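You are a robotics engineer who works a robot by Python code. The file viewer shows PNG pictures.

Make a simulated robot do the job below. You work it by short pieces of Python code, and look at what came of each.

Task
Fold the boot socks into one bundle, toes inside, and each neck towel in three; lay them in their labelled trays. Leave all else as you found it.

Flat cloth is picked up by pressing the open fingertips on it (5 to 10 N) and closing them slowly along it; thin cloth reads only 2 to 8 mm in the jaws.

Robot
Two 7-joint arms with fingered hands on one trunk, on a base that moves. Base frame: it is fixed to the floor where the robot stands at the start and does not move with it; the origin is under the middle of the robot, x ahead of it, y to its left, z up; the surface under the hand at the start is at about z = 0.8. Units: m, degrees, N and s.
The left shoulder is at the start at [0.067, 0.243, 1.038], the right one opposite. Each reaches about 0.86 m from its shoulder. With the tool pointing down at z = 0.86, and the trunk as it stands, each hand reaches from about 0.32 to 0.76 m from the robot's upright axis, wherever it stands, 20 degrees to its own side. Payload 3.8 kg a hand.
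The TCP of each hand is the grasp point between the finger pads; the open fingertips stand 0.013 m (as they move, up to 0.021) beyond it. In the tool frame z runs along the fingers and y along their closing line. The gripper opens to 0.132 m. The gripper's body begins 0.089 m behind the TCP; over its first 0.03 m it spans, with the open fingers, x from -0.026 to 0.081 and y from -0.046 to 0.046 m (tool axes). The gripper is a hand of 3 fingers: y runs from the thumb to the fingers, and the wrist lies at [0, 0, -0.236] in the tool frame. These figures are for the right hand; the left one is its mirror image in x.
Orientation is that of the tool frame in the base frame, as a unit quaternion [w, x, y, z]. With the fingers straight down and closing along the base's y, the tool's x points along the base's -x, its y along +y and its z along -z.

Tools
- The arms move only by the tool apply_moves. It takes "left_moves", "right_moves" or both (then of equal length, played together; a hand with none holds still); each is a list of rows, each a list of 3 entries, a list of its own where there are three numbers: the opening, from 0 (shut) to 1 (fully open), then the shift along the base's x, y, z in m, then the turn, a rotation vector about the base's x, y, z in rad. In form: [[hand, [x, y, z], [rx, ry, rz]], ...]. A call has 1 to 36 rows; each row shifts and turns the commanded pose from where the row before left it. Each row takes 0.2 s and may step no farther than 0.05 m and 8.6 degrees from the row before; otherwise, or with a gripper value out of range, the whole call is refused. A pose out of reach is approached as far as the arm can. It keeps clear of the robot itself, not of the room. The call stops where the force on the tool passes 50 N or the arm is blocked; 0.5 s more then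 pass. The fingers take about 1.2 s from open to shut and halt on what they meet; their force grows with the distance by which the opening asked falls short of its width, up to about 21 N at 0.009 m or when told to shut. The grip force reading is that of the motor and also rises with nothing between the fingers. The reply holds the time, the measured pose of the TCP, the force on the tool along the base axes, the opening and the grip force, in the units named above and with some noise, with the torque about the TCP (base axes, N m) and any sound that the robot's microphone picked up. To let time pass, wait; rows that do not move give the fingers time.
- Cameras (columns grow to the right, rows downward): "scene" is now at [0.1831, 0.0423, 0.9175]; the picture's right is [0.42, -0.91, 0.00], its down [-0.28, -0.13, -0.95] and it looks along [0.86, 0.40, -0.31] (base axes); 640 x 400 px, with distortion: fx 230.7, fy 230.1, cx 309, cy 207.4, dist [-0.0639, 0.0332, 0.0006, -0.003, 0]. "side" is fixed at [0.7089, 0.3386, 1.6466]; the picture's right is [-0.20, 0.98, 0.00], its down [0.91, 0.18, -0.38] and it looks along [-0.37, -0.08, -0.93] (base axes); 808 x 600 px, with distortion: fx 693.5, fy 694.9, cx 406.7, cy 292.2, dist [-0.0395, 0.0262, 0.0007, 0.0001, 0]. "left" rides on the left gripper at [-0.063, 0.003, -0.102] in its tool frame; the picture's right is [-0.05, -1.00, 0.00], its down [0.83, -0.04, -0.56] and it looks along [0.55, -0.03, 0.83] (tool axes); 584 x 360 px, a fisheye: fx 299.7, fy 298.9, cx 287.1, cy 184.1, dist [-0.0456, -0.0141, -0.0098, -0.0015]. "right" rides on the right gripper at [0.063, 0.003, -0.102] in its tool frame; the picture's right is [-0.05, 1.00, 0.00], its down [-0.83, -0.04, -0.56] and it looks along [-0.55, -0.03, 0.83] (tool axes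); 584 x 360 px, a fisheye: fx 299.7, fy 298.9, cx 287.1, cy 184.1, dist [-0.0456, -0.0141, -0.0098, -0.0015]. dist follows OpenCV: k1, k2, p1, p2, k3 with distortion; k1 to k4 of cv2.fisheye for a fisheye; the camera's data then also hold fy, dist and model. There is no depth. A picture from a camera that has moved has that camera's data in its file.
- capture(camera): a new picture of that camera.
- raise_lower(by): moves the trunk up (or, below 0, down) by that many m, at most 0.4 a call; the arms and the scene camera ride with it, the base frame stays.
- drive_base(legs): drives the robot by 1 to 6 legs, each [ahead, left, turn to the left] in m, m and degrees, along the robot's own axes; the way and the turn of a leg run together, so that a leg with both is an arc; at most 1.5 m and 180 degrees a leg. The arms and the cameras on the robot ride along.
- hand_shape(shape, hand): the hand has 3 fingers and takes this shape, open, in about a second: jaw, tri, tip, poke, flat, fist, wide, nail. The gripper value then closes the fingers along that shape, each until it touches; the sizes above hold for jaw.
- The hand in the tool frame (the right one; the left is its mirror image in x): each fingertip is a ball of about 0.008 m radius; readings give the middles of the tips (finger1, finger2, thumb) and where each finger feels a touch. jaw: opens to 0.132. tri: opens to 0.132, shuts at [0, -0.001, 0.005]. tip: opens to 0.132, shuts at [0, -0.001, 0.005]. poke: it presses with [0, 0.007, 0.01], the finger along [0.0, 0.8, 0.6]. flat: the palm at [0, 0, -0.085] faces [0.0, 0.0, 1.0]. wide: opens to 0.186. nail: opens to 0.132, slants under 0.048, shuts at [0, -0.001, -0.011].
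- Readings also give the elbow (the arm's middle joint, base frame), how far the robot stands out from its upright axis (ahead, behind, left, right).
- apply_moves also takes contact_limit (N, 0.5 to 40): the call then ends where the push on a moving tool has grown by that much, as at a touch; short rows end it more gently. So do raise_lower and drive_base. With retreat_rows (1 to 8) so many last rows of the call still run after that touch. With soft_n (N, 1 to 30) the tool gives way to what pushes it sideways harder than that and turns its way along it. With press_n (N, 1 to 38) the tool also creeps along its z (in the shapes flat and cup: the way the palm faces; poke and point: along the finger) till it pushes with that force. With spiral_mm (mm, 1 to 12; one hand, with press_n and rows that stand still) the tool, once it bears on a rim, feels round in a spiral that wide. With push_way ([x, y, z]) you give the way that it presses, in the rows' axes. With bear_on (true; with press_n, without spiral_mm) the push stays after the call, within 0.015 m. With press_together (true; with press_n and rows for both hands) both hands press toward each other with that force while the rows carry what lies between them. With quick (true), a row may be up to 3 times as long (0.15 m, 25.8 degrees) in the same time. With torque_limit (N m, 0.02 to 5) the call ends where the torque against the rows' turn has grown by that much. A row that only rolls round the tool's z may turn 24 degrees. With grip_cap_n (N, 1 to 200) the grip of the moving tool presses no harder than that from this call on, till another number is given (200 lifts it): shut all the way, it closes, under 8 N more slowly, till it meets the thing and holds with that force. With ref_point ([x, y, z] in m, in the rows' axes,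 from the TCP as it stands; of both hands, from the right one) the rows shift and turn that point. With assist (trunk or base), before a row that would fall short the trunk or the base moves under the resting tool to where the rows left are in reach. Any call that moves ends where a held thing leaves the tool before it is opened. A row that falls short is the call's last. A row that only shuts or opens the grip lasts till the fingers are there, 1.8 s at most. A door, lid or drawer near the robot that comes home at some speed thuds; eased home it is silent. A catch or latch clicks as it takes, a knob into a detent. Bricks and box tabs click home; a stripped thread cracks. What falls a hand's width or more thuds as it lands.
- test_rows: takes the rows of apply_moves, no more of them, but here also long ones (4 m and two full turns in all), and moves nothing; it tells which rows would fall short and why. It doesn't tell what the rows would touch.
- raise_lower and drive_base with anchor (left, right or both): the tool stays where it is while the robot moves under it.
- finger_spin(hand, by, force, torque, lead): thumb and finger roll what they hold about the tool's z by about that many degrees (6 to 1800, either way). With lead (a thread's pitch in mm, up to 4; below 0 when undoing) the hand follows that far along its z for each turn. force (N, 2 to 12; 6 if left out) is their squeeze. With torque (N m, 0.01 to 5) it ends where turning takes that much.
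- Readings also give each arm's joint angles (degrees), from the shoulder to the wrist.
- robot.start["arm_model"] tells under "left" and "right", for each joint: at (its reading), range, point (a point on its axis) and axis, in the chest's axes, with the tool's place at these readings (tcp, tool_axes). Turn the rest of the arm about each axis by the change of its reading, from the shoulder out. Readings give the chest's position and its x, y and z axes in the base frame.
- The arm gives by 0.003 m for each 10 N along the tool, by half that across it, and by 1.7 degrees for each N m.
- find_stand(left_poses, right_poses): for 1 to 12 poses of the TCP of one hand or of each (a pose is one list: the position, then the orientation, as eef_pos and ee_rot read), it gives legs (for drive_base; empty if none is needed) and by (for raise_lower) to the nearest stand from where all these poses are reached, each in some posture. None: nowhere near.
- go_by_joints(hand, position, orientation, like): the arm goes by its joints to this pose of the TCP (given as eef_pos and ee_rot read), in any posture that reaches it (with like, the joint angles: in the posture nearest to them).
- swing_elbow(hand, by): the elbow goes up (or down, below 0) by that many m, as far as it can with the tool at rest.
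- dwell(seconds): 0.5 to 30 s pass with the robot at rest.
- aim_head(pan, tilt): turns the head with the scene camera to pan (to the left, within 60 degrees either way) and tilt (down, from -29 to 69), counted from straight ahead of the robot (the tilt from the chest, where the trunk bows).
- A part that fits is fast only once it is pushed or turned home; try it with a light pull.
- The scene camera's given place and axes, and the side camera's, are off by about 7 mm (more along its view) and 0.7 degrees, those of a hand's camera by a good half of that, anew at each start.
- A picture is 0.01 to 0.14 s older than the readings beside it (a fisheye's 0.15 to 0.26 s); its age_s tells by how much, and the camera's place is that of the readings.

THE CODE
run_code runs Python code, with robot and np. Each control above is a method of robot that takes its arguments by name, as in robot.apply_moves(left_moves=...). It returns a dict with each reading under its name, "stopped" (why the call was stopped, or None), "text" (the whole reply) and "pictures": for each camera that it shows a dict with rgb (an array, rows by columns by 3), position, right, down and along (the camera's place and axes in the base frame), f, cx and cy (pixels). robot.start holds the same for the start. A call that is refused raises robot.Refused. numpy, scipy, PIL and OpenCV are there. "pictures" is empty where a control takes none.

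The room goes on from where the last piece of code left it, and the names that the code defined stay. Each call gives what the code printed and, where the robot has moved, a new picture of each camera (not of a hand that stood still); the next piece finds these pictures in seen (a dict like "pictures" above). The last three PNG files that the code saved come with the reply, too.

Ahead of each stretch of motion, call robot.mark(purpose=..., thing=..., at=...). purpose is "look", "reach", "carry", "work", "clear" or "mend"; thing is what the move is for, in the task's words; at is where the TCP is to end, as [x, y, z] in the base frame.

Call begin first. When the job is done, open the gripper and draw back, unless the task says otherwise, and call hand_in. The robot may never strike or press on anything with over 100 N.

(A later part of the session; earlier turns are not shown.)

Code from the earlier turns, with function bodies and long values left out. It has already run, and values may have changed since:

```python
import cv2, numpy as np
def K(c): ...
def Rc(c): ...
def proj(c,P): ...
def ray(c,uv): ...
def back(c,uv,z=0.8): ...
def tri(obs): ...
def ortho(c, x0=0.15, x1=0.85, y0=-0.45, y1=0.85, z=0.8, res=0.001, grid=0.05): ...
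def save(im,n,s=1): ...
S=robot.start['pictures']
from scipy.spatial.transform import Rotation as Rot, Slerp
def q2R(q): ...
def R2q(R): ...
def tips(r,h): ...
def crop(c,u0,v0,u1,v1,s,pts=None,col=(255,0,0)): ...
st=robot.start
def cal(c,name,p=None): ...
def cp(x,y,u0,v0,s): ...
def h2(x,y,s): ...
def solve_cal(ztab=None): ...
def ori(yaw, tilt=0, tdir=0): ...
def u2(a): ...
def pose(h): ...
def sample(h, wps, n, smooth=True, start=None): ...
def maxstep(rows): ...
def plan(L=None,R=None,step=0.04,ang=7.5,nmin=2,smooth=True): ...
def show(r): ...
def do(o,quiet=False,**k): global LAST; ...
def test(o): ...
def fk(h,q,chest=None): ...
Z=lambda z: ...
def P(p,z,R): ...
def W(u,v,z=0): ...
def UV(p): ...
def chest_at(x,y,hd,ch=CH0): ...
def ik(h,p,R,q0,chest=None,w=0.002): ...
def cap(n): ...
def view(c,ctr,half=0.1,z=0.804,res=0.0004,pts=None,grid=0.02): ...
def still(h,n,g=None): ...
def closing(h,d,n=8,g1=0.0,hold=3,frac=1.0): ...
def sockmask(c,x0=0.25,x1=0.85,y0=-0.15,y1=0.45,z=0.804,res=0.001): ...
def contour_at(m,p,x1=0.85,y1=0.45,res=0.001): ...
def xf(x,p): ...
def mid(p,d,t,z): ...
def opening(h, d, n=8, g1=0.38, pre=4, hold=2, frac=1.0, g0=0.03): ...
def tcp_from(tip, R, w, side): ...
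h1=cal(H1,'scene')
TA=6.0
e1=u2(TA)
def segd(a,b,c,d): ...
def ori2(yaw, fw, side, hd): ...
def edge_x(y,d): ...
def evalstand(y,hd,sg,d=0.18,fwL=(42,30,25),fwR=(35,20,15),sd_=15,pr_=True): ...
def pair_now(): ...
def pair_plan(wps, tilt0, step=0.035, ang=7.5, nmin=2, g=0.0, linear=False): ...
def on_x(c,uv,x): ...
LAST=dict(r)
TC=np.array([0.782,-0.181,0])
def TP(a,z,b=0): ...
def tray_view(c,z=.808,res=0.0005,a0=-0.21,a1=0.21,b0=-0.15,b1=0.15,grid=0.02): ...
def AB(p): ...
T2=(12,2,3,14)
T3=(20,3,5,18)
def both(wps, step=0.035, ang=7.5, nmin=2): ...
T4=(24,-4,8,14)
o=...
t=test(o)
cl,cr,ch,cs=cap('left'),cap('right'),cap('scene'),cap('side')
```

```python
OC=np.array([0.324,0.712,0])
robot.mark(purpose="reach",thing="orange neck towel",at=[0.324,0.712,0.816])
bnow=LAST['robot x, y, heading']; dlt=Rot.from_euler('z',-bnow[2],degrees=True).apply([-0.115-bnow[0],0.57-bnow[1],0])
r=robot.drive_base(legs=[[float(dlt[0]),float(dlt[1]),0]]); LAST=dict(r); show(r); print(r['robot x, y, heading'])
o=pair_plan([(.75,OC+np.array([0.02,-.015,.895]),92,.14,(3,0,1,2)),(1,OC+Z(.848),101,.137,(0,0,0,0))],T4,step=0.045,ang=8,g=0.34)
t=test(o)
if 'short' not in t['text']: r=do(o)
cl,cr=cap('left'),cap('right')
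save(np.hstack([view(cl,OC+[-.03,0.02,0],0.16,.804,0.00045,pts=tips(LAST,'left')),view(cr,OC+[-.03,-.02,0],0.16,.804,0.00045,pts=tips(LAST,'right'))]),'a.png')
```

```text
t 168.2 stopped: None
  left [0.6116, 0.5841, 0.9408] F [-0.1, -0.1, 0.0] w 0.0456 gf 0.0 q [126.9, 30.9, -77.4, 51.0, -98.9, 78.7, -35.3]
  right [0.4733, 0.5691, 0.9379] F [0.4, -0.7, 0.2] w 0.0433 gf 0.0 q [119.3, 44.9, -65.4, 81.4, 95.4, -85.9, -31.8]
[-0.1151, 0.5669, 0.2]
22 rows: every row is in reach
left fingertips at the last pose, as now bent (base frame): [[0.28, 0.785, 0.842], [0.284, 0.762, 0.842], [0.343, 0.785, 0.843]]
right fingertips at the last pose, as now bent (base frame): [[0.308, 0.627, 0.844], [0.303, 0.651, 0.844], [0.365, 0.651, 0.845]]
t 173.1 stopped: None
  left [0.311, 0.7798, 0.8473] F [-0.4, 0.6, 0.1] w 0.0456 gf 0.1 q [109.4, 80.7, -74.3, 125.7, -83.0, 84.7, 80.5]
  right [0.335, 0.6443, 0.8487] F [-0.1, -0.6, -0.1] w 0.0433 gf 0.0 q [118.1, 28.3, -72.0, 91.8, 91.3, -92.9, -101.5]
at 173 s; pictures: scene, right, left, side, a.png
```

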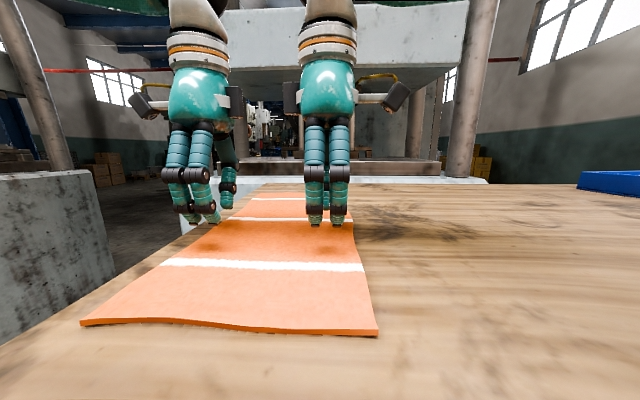

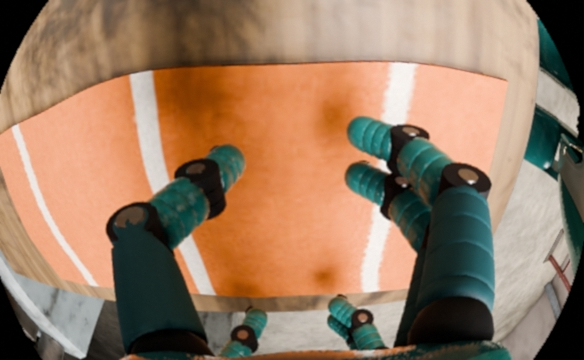

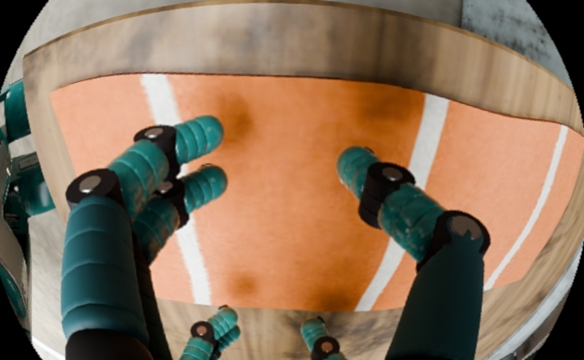

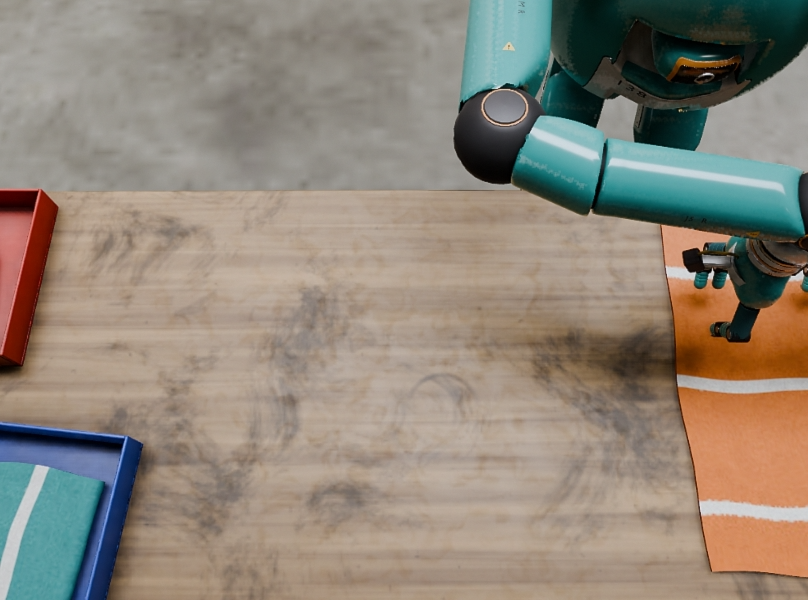

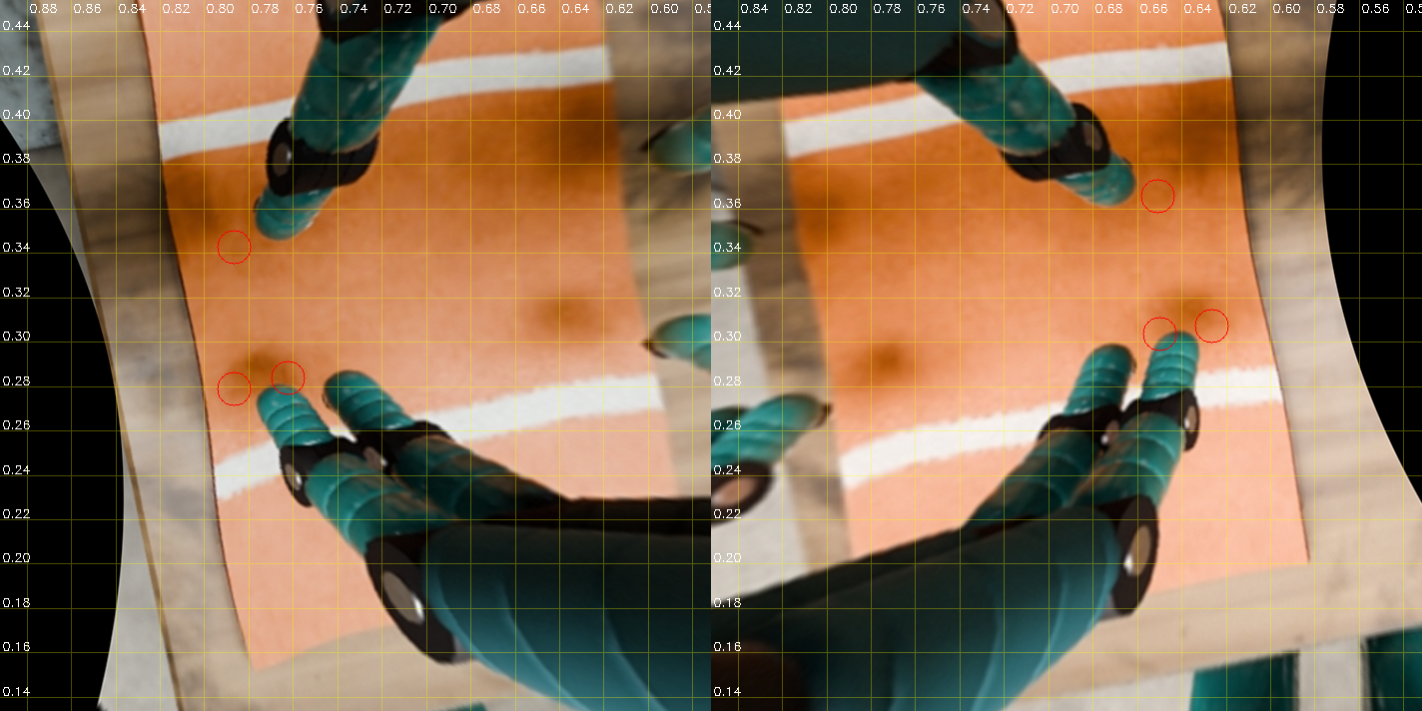

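```python
PR=np.array([0.337,0.6445,0]); PL=np.array([0.309,0.7785,0]); YT=101.8
r=do(plan(L=[(1,PL+Z(.821),ori(YT),.34)],R=[(1,PR+Z(.821),ori(YT),.34)],step=0.012),quiet=True)
r=do(dict(left_moves=still('left',5),right_moves=still('right',5)),press_n=7)
r=do(dict(left_moves=closing('left',np.zeros(3),n=7),right_moves=closing('right',np.zeros(3),n=7)),press_n=7)
print(r['left_fingertips'],r['right_fingertips'])
```

```text
t 175.7 stopped: None
  left [0.3095, 0.7777, 0.8166] F [0.5, 1.6, 8.0] w 0.0433 gf 0.0 q [105.8, 79.3, -75.7, 126.1, -87.5, 82.0, 82.6]
  right [0.3373, 0.6455, 0.8174] F [1.2, -0.3, 7.4] w 0.0448 gf 0.1 q [115.0, 27.5, -73.7, 91.4, 88.1, -90.6, -102.5]
t 179.8 stopped: None
  left [0.3094, 0.7761, 0.8151] F [-0.9, 0.1, 6.9] w 0.0088 gf 21.2 q [105.5, 79.2, -75.8, 126.2, -87.9, 81.9, 82.8]
  right [0.3363, 0.6463, 0.8144] F [-1.3, 1.4, 5.4] w 0.0089 gf 21.0 q [114.8, 27.4, -73.8, 91.5, 87.9, -90.4, -102.5]
[[-0.0118, 0.0081, 0.0033], [0.0118, 0.0084, 0.0027], [-0.0003, -0.0079, 0.0014]] [[0.0119, 0.0077, 0.0027], [-0.0117, 0.0092, 0.0027], [-0.0003, -0.0077, 0.0016]]
at 180 s; pictures: scene, right, left, side
```

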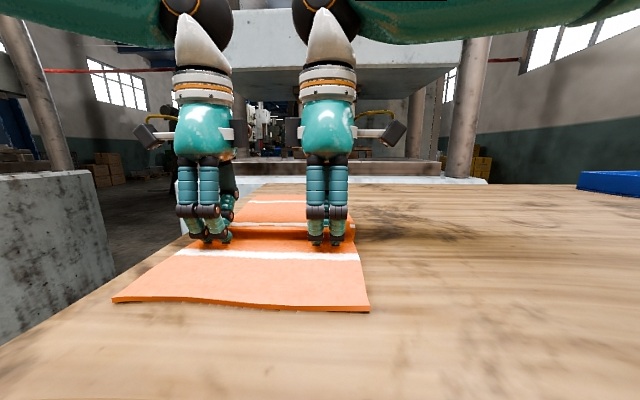

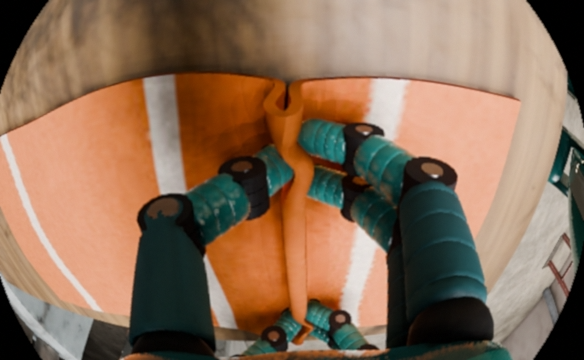

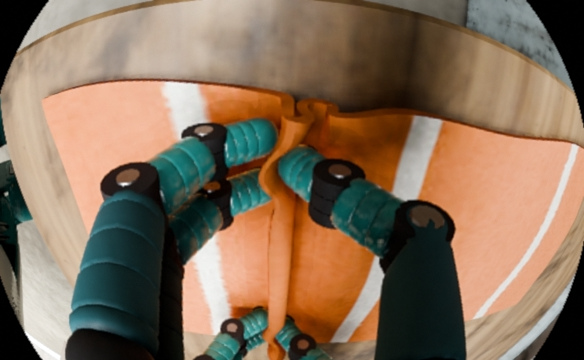

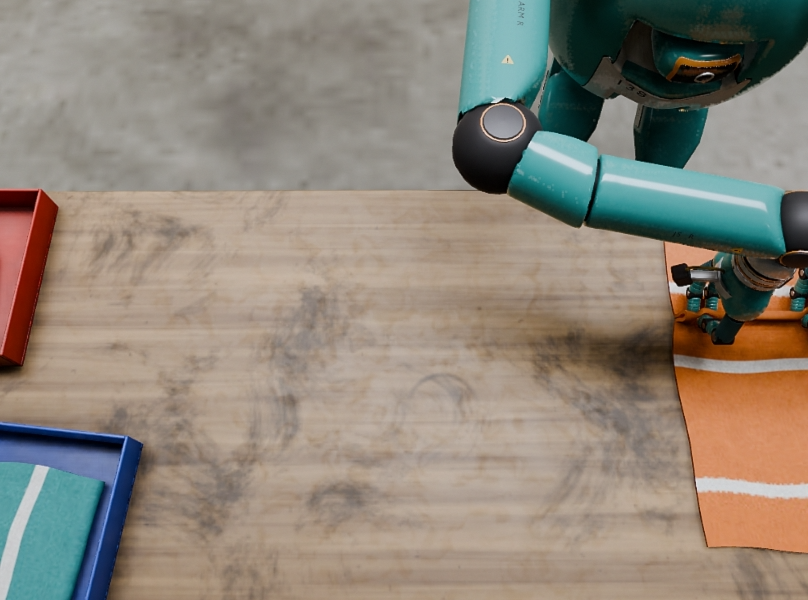

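```python
def handcam(h,p,R):
    base=S[h]; p0=np.array(st[h+'_eef_pos']); Rr_=q2R(st[h+'_ee_rot']); D=R*Rr_.inv()
    d=dict(base); d['position']=np.asarray(p)+D.apply(base['position']-p0)
    for k in('right','down','along'): d[k]=D.apply(base[k])
    return cal(d,h)
def bearing(c,uv):
    r_=ray(c,uv); return c['position'][:2],np.degrees(np.arctan2(r_[:,1],r_[:,0])),np.degrees(np.arcsin(r_[:,2]))
obs=[(h1,[[424,180],[412,390]]),
(handcam('left',[0.7041,0.4053,1.161],ori2(6,38,-12,6)),[[545,268],[575,268]]),
(handcam('left',[0.8303,-0.0148,0.9661],ori2(6,27,-12,6)),[[505,305],[545,335]]),
(handcam('left',[0.8489,-0.1474,0.9416],ori2(6,24,-4,6)),[[492,320],[520,350]]),
(handcam('right',[0.4419,-0.1643,0.9146],ori(-12.3)),[[28,215],[8,255]])]
A=[];b=[]
for c,uv in obs:
    p,az,el=bearing(c,uv); print(p,az,el); n=u2(az.mean()+90)[:2]; A.append(n); b.append(n@p)
print(np.linalg.lstsq(np.array(A),np.array(b),rcond=None)[0], bearing(h1,[[407,180],[441,180]])[1])
```

```text
[ 0.1776 -0.0558] [-61.7028 -63.3406] [ -2.8663 -45.6905]
[0.686  0.4247] [-99.0636 -98.5763] [-24.5067 -16.0862]
[0.8344 0.0084] [-114.2408 -115.35  ] [-25.6047 -12.2743]
[ 0.8598 -0.1379] [-120.1284 -120.6763] [-30.6438 -20.3926]
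[ 0.3794 -0.1498] [-77.8459 -77.0456] [-26.4777 -17.0403]
[ 0.511  -0.7114] [-58.1037 -65.1193]
at 180 s; pictures: none, as the robot has not moved
```

```python
POST=np.array([0.51,-0.711])
def evalstand2(y,hd,d,seq):
    ch=chest_at(edge_x(y,d),y,hd)
    qa=np.array([130,40,-72,55,-98,82,-40.]); qb=np.array([130,35,-66,70,92,-88,-30.])
    for a,z,T in seq:
        c=TP(a,z,0.0)
        qa,el,_=ik('left',c+0.067*e1,ori2(TA,T[0],T[1],TA),qa,ch); qb,er,_=ik('right',c-0.067*e1,ori2(TA,T[2],T[3],TA),qb,ch)
        pa,_,A=fk('left',qa,ch); pb,_,B=fk('right',qb,ch)
        cl_=min(segd(A[3],A[5],B[3],B[5]),segd(A[5],pa,B[5],pb),segd(A[3],A[5],B[5],pb),segd(A[5],pa,B[3],B[5]))
        print('   ',a,z,np.round(qa).astype(int),round(el,1),np.round(qb).astype(int),round(er,1),'clear %.3f'%cl_,'R elbow',np.round(B[3],2),'to post %.2f'%np.linalg.norm(B[3][:2]-POST))
seq=[(-.02,1.165,(32,-14,26,8)),(-.02,1.10,(28,-14,20,8)),(-.163,.945,(14,-18,6,0)),(-.035,.835,(14,-16,5,-3))]
for y,hd,d in [(-0.19,-20,.18),(-0.22,-15,.18),(-0.24,-15,.18),(-0.22,-20,.18)]:
    print(y,hd,edge_x(y,d)); evalstand2(y,hd,d,seq)
```

```text
-0.19 -20 0.12780305514806053
    -0.02 1.165 [139  63 -69  68 -98  95 -30] 0.0 [152  15 -63  37  94 -93 -55] 0.0 clear 0.113 R elbow [ 0.41 -0.4   1.23] to post 0.32
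    -0.02 1.1 [132  66 -69  74 -96  91 -26] 0.0 [146  15 -64  42  94 -92 -53] 0.0 clear 0.115 R elbow [ 0.43 -0.42  1.2 ] to post 0.31
    -0.163 0.945 [122  43 -69  49 -92  79 -30] 0.0 [130  23 -72  46  92 -95 -63] 0.0 clear 0.122 R elbow [ 0.45 -0.49  1.12] to post 0.23
    -0.035 0.835 [106  64 -70  77 -94  69 -25] 0.0 [126   2 -76  36  88 -88 -55] 0.0 clear 0.111 R elbow [ 0.45 -0.38  1.07] to post 0.33
-0.22 -15 0.13383366739295846
    -0.02 1.165 [139  60 -68  66 -97  93 -33] 0.0 [150  19 -63  45  93 -94 -48] 0.0 clear 0.113 R elbow [ 0.44 -0.44  1.23] to post 0.28
    -0.02 1.1 [133  63 -68  73 -95  90 -29] 0.0 [144  19 -65  50  94 -93 -45] 0.0 clear 0.115 R elbow [ 0.45 -0.45  1.2 ] to post 0.27
    -0.163 0.945 [123  39 -68  48 -92  79 -33] 0.0 [128  29 -72  58  93 -95 -54] 0.0 clear 0.122 R elbow [ 0.47 -0.53  1.12] to post 0.19
    -0.035 0.835 [106  60 -70  75 -94  70 -29] 0.0 [125   8 -77  46  88 -88 -47] 0.0 clear 0.110 R elbow [ 0.48 -0.42  1.07] to post 0.29
-0.24 -15 0.13785407555622375
    -0.02 1.165 [139  63 -67  69 -96  94 -33] 0.0 [152  16 -64  43  93 -93 -47] 0.0 clear 0.113 R elbow [ 0.44 -0.44  1.23] to post 0.28
    -0.02 1.1 [132  66 -68  75 -94  90 -30] 0.0 [146  16 -65  47  94 -93 -45] 0.0 clear 0.115 R elbow [ 0.45 -0.45  1.2 ] to post 0.27
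    -0.163 0.945 [121  44 -69  54 -91  79 -31] 0.0 [129  27 -72  57  93 -95 -52] 0.0 clear 0.122 R elbow [ 0.48 -0.54  1.12] to post 0.18
    -0.035 0.835 [106  63 -70  78 -93  69 -29] 0.0 [126   5 -77  43  88 -88 -47] 0.0 clear 0.110 R elbow [ 0.48 -0.42  1.07] to post 0.29
-0.22 -20 0.13383366739295846
    -0.02 1.165 [138  68 -68  72 -97  95 -30] 0.0 [154  10 -63  33  94 -92 -55] 0.0 clear 0.113 R elbow [ 0.41 -0.41  1.23] to post 0.32
    -0.02 1.1 [131  71 -68  79 -95  91 -27] 0.0 [148  10 -64  38  95 -92 -52] 0.0 clear 0.115 R elbow [ 0.43 -0.42  1.2 ] to post 0.30
    -0.163 0.945 [120  49 -69  59 -92  79 -27] 0.0 [131  20 -72  47  93 -95 -60] 0.0 clear 0.122 R elbow [ 0.45 -0.5   1.12] to post 0.22
    -0.035 0.835 [104  69 -70  82 -93  68 -26] 0.0 [128  -3 -77  30  88 -88 -56] 0.0 clear 0.111 R elbow [ 0.45 -0.38  1.07] to post 0.33
at 180 s; pictures: none, as the robot has not moved
```

```python
B2=np.array([0.130,-0.20,0]); HD2=-16.0
bn=LAST['robot x, y, heading']; dh=bn[2]-HD2
hi2=TP(-.016,1.165,-.008); cend=Rot.from_euler('z',dh,degrees=True).apply(hi2-B2)+np.array([bn[0],bn[1],0]); print(cend,dh)
c0,f0,SP=pair_now(); print(c0,f0,SP)
TH2=(30,-14,26,8)
TA0=TA; TA=TA0+dh
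o=pair_plan([(.27,c0+np.array([0.03,0.003,.15]),f0,SP,(7,0,7,0)),(.55,c0+np.array([0.10,0.01,.305]),f0-10,SP-.001,(22,-4,22,2)),(1,cend,TA,SP-.003,TH2)],(0,0,0,0),step=0.035,ang=7.5)
TA=TA0
t=test(o)
robot.mark(purpose="carry",thing="orange neck towel to the TOWELS tray",at=TP(-.035,.83).tolist())
if 'short' not in t['text']: r=do(o)
ch=cap('scene'); save(crop(ch,200,0,460,220,4),'a.png')
```

```text
[0.5042 0.7493 1.165 ] 16.2
[0.3228 0.7112 0.8148] 101.7083432203353 0.1325581004691905
31 rows: every row is in reach
left fingertips at the last pose, as now bent (base frame): [[0.572, 0.788, 1.163], [0.554, 0.778, 1.151], [0.568, 0.768, 1.161]]
right fingertips at the last pose, as now bent (base frame): [[0.433, 0.728, 1.155], [0.453, 0.736, 1.166], [0.449, 0.717, 1.159]]
t 186.5 stopped: None
  left [0.5639, 0.7754, 1.161] F [-0.9, -0.7, 0.0] w 0.0082 gf 21.4 q [138.9, 60.1, -68.5, 66.9, -95.5, 94.2, -30.8]
  right [0.446, 0.723, 1.1626] F [1.4, 0.8, -0.2] w 0.0076 gf 21.1 q [147.0, 20.9, -59.4, 50.4, 89.8, -94.8, -46.0]
at 187 s; pictures: scene, right, left, side, a.png
```

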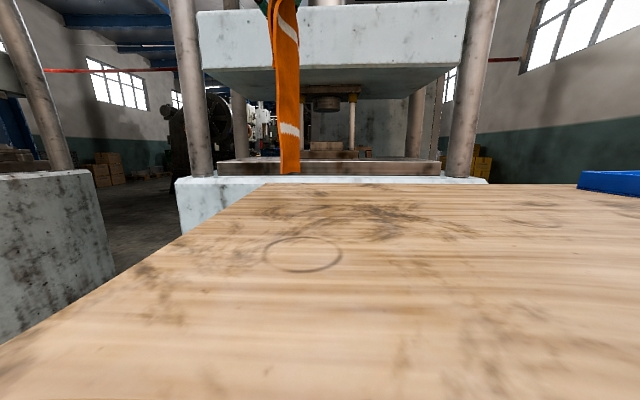

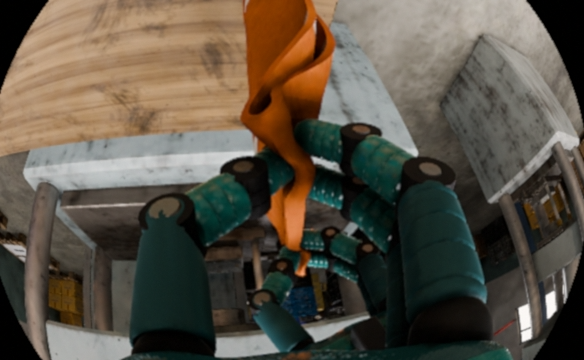

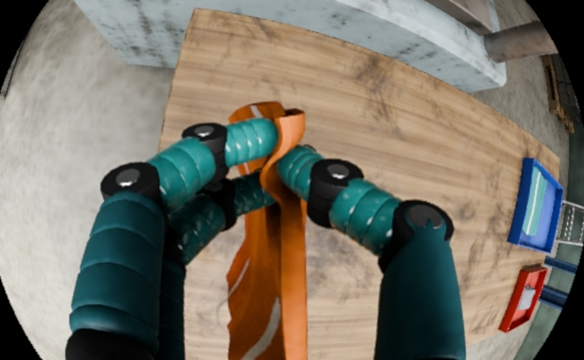

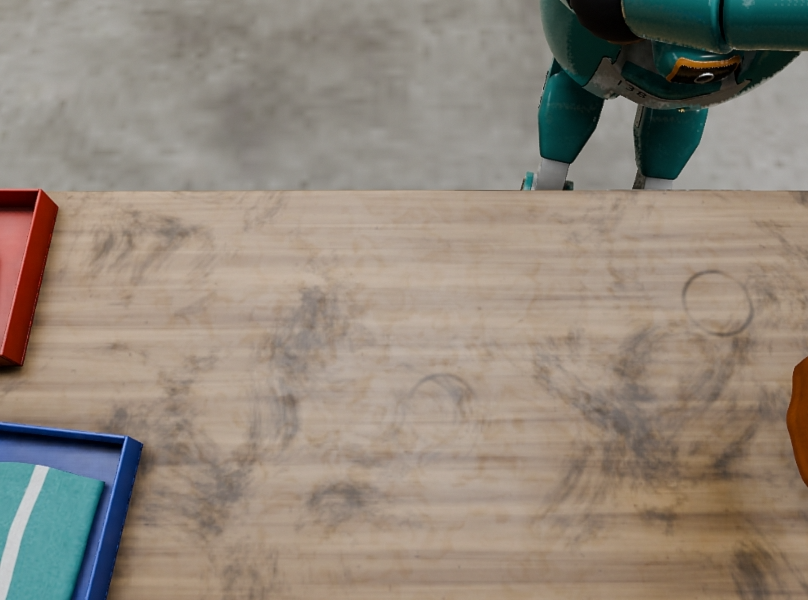

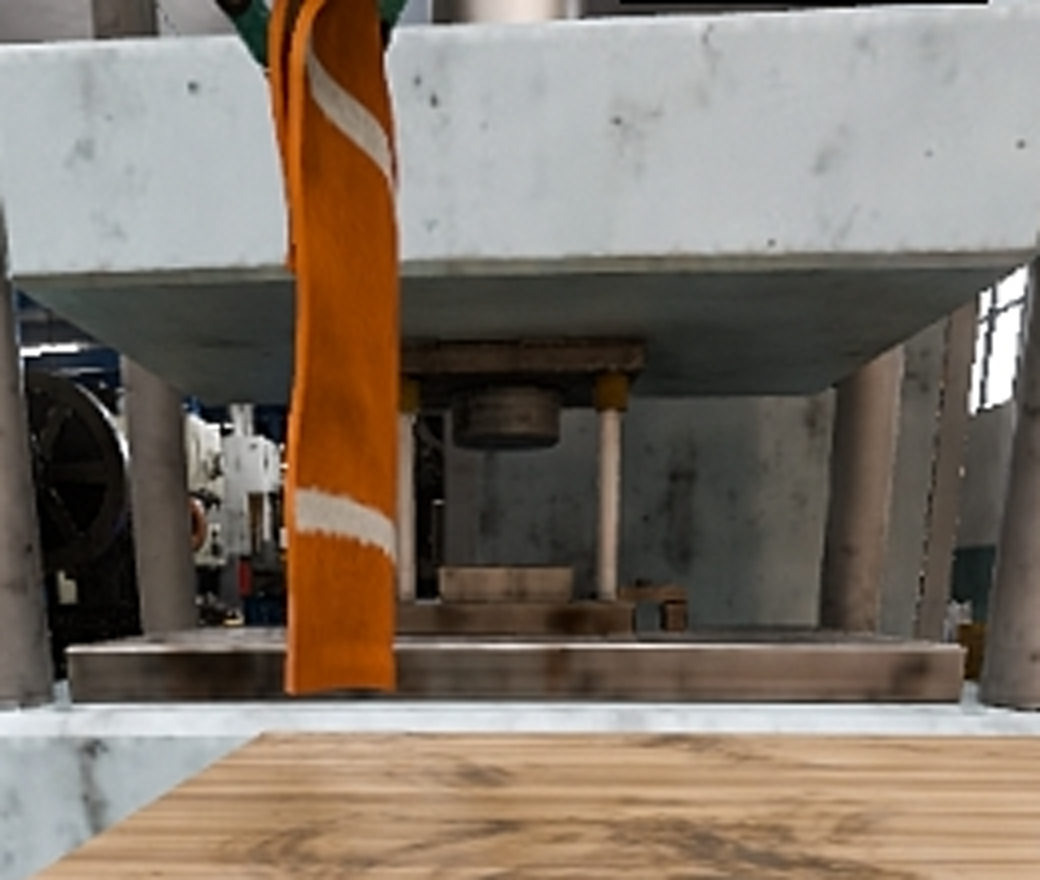

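```python
print(on_x(ch,[[272.5,173]],0.42),on_x(ch,[[298,172]],0.61))
bn=LAST['robot x, y, heading']; dlt=Rot.from_euler('z',-HD2,degrees=True).apply([B2[0]-bn[0],B2[1]-bn[1],0])
r=robot.drive_base(legs=[[0,0,HD2-bn[2]],[float(dlt[0]),float(dlt[1]),0]]); LAST=dict(r); show(r); print(r['robot x, y, heading'],r['right_elbow'],r['stands out']); c0,f0,s0=pair_now(); print(AB(c0),f0,s0)
ch=cap('scene'); save(crop(ch,100,0,560,400,2.5),'a.png')
```

```text
[[0.42   0.7487 0.876 ]] [[0.61   0.7662 0.8567]]
t 196.8 stopped: None
  left [0.8464, -0.1866, 1.1611] F [-1.1, 0.4, 0.5] w 0.0081 gf 21.5 q [138.9, 60.2, -68.5, 67.1, -95.5, 94.2, -30.5]
  right [0.717, -0.2035, 1.1609] F [1.1, 0.6, 0.5] w 0.0076 gf 21.0 q [147.0, 20.9, -59.4, 50.4, 89.8, -94.8, -46.2]
[0.137, -0.2003, -15.7] [0.4426, -0.4361, 1.2235] [0.701, 0.28, 0.436, 0.303]
[[-0.0139 -0.0018  1.161 ]] 7.440872403263414 0.1304989271986556
at 197 s; pictures: scene, right, left, side, a.png
```

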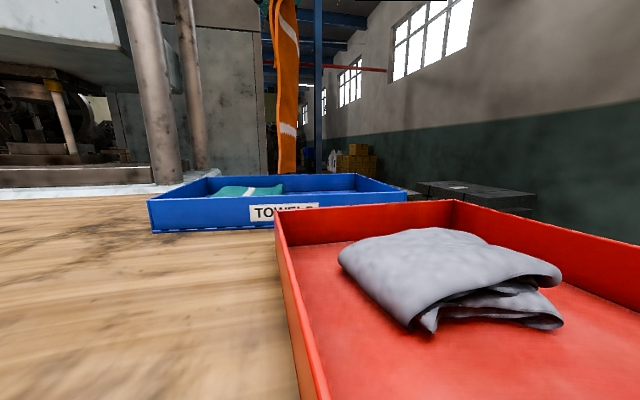

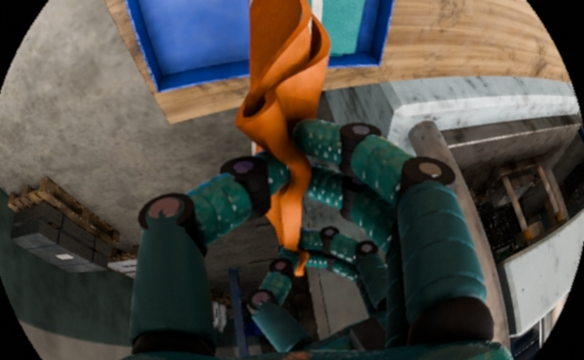

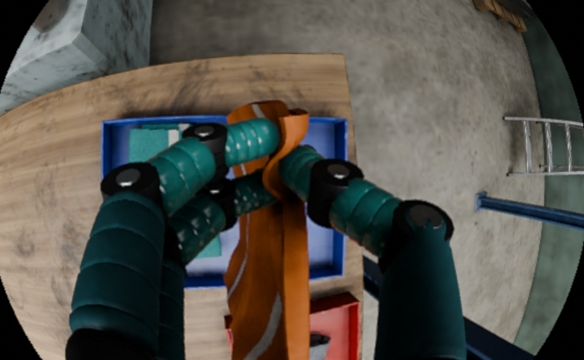

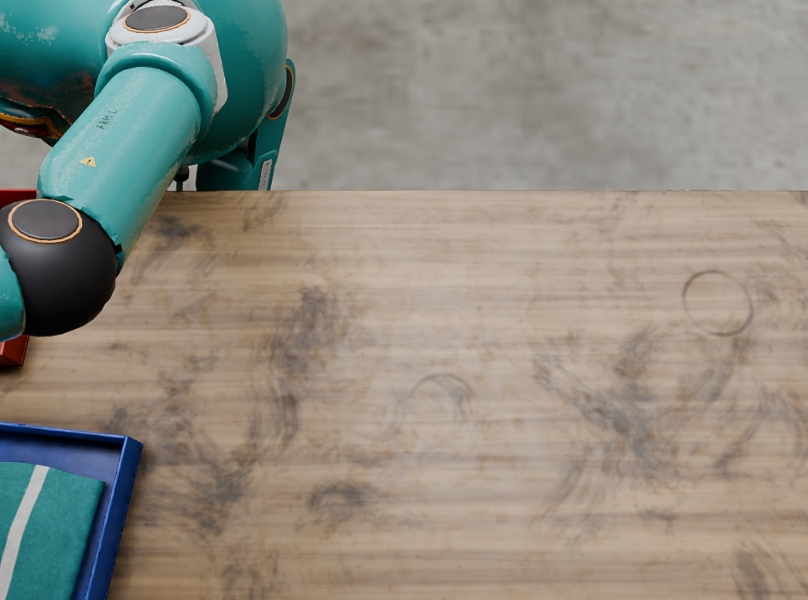

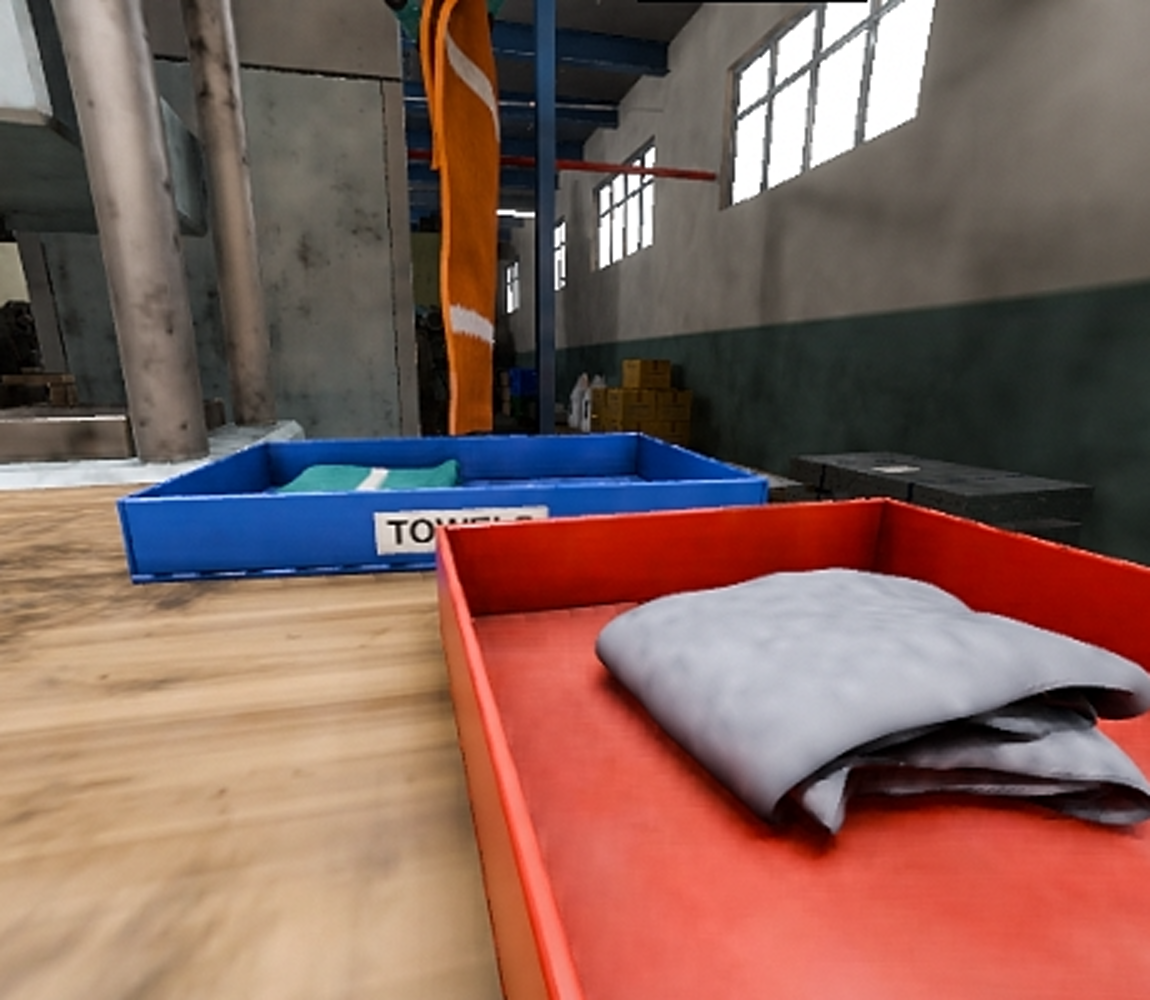

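```python
def on_b(c,uv,b):
    r_=ray(c,uv); t=(b-(c['position']-TC)@e1)/(r_@e1); return AB(c['position']+r_*t[:,None])
ch=cap('scene')
save(crop(ch,240,0,340,200,5),'a.png')
print(on_b(ch,[[280.5,174],[274,67]],-0.09),on_b(ch,[[296,172]],0.11))
```

```text
[[ 0.0048 -0.09    0.8752]
 [ 0.0086 -0.09    1.0295]] [[-0.0335  0.11    0.8559]]
at 199 s; pictures: a.png
```

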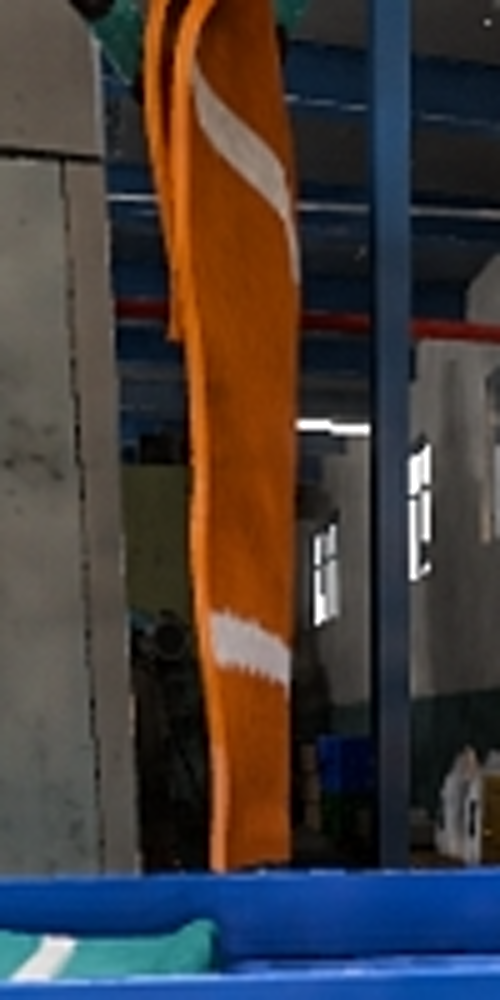

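```python
robot.mark(purpose="work",thing="orange neck towel, fold in three into the tray",at=TP(-.035,.83).tolist())
T1=(14,-16,6,0)
o=pair_plan([(.22,TP(-.018,1.114,-.006),TA+7,.1305,(25,-11,19,6)),(.30,TP(-.024,1.100,-.006),TA+6,.1305,(24,-11,18,6)),(.40,TP(-.046,1.087,-.006),TA+4,.1305,(23,-12,17,5)),(1,TP(-.164,.967,-.003),TA,.1315,T1)],TH2,step=0.016)
t=test(o)
if 'short' not in t['text']: r=do(o); print(r['right_elbow'])
cl,cr,ch=cap('left'),cap('right'),cap('scene')
save(np.hstack([tray_view(cl,a1=.06),tray_view(cr,a1=.06)]),'a.png')
save(np.hstack([crop(cr,220,0,400,300,3),crop(cl,200,0,380,300,3),crop(ch,290,40,410,220,5)]),'b.png')
```

```text
20 rows: every row is in reach
left fingertips at the last pose, as now bent (base frame): [[0.872, -0.328, 0.965], [0.849, -0.334, 0.961], [0.861, -0.345, 0.968]]
right fingertips at the last pose, as now bent (base frame): [[0.718, -0.346, 0.964], [0.742, -0.341, 0.965], [0.731, -0.36, 0.966]]
t 203.4 stopped: None
  left [0.8593, -0.3381, 0.967] F [-0.4, -0.5, -0.2] w 0.0069 gf 20.6 q [125.1, 36.1, -69.4, 44.7, -92.2, 81.9, -31.6]
  right [0.7302, -0.3526, 0.9683] F [1.0, -0.6, -1.4] w 0.0075 gf 21.2 q [126.7, 30.6, -65.5, 58.3, 89.4, -99.6, -55.7]
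[0.4704, -0.5252, 1.1249]
at 204 s; pictures: scene, right, left, side, a.png, b.png
```

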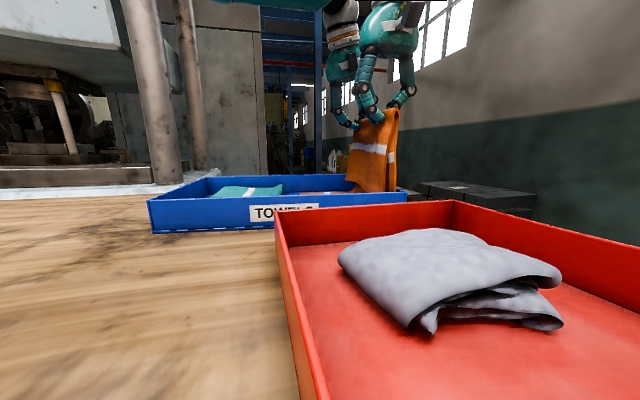

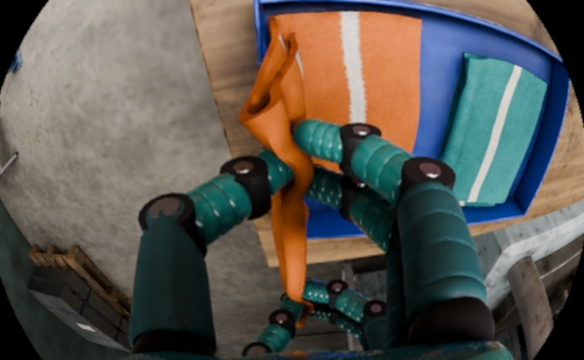

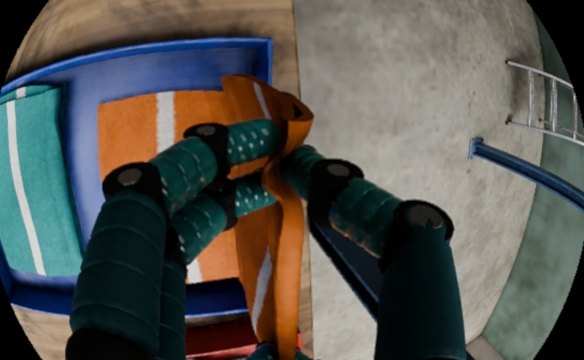

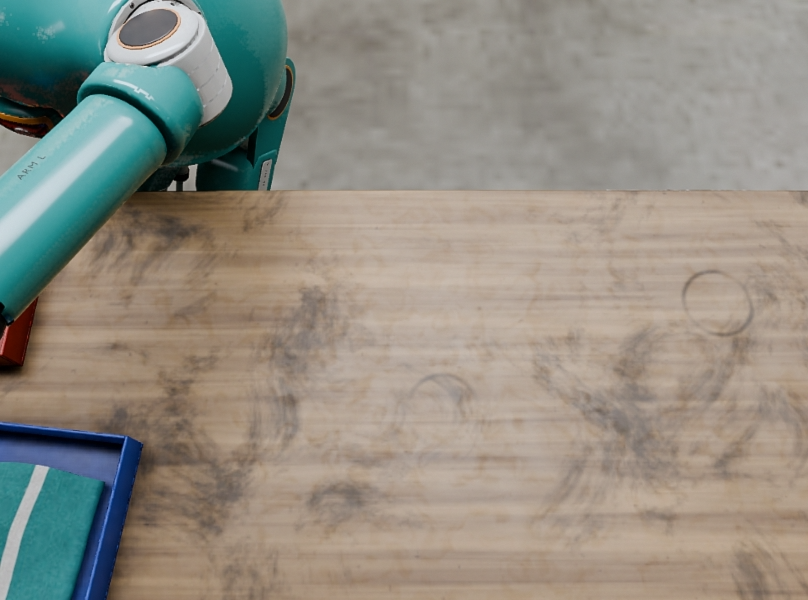

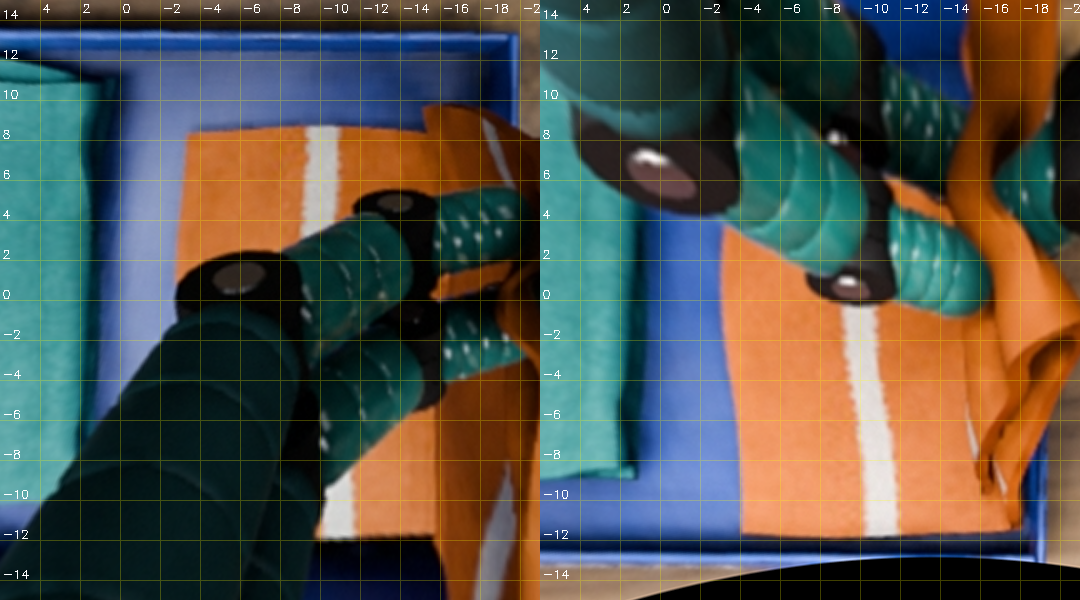

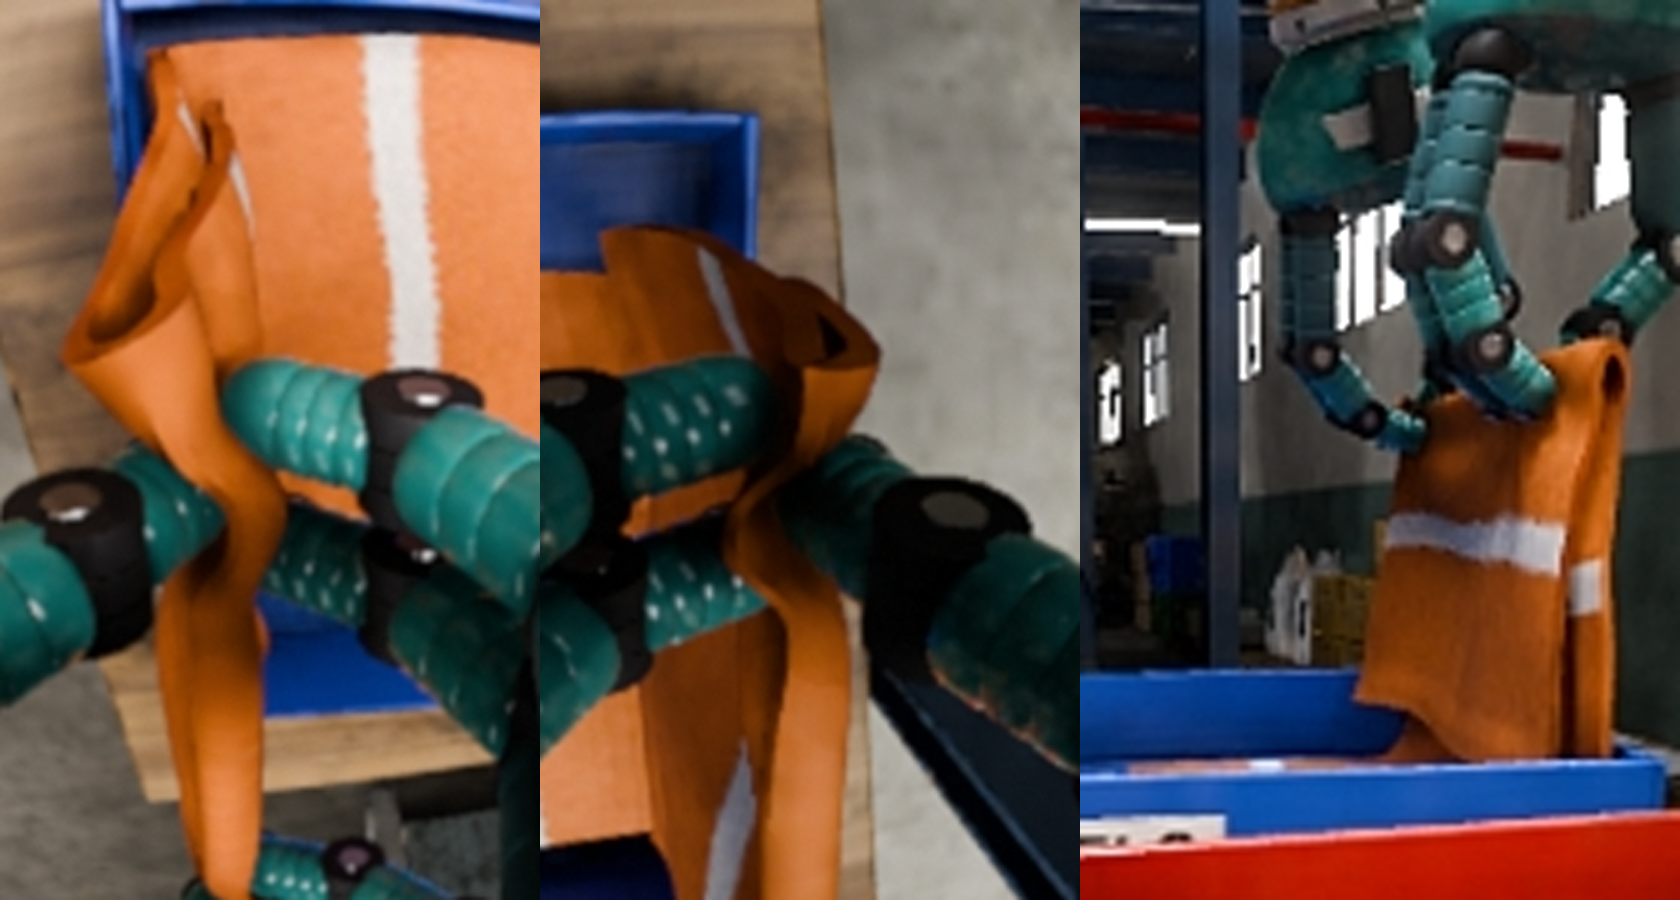

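```python
print(AB(tri([(ch,[345.3,179.5]),(cl,[221,77])])), AB(tri([(ch,[386.5,190]),(cr,[290,36])])))
T2=(10,-15,3,-3)
o=pair_plan([(1,TP(-.171,.951,-.011),TA-3,.132,T2)],T1,step=0.012,ang=5,nmin=3)
t=test(o)
if 'short' not in t['text']: r=do(o); print(r['right_elbow'])
cl,cr,ch=cap('left'),cap('right'),cap('scene')
save(np.hstack([crop(cr,220,0,400,300,3),crop(cl,180,0,360,300,3),crop(ch,300,40,420,220,5)]),'b.png')
```

```text
[[-0.1525  0.0955  0.837 ]] [[-0.1659 -0.1036  0.8479]]
3 rows: every row is in reach
left fingertips at the last pose, as now bent (base frame): [[0.868, -0.34, 0.949], [0.844, -0.344, 0.945], [0.856, -0.356, 0.952]]
right fingertips at the last pose, as now bent (base frame): [[0.711, -0.348, 0.947], [0.735, -0.346, 0.947], [0.724, -0.363, 0.949]]
t 205.1 stopped: None
  left [0.8543, -0.3498, 0.9513] F [-1.7, -0.2, -0.9] w 0.0068 gf 20.6 q [125.4, 30.7, -68.9, 34.6, -90.1, 83.8, -39.6]
  right [0.7241, -0.3565, 0.9516] F [2.3, 0.1, -0.6] w 0.0076 gf 20.8 q [126.4, 28.5, -67.4, 56.8, 88.7, -102.1, -52.4]
[0.4749, -0.5111, 1.1209]
at 205 s; pictures: scene, right, left, side, b.png
```

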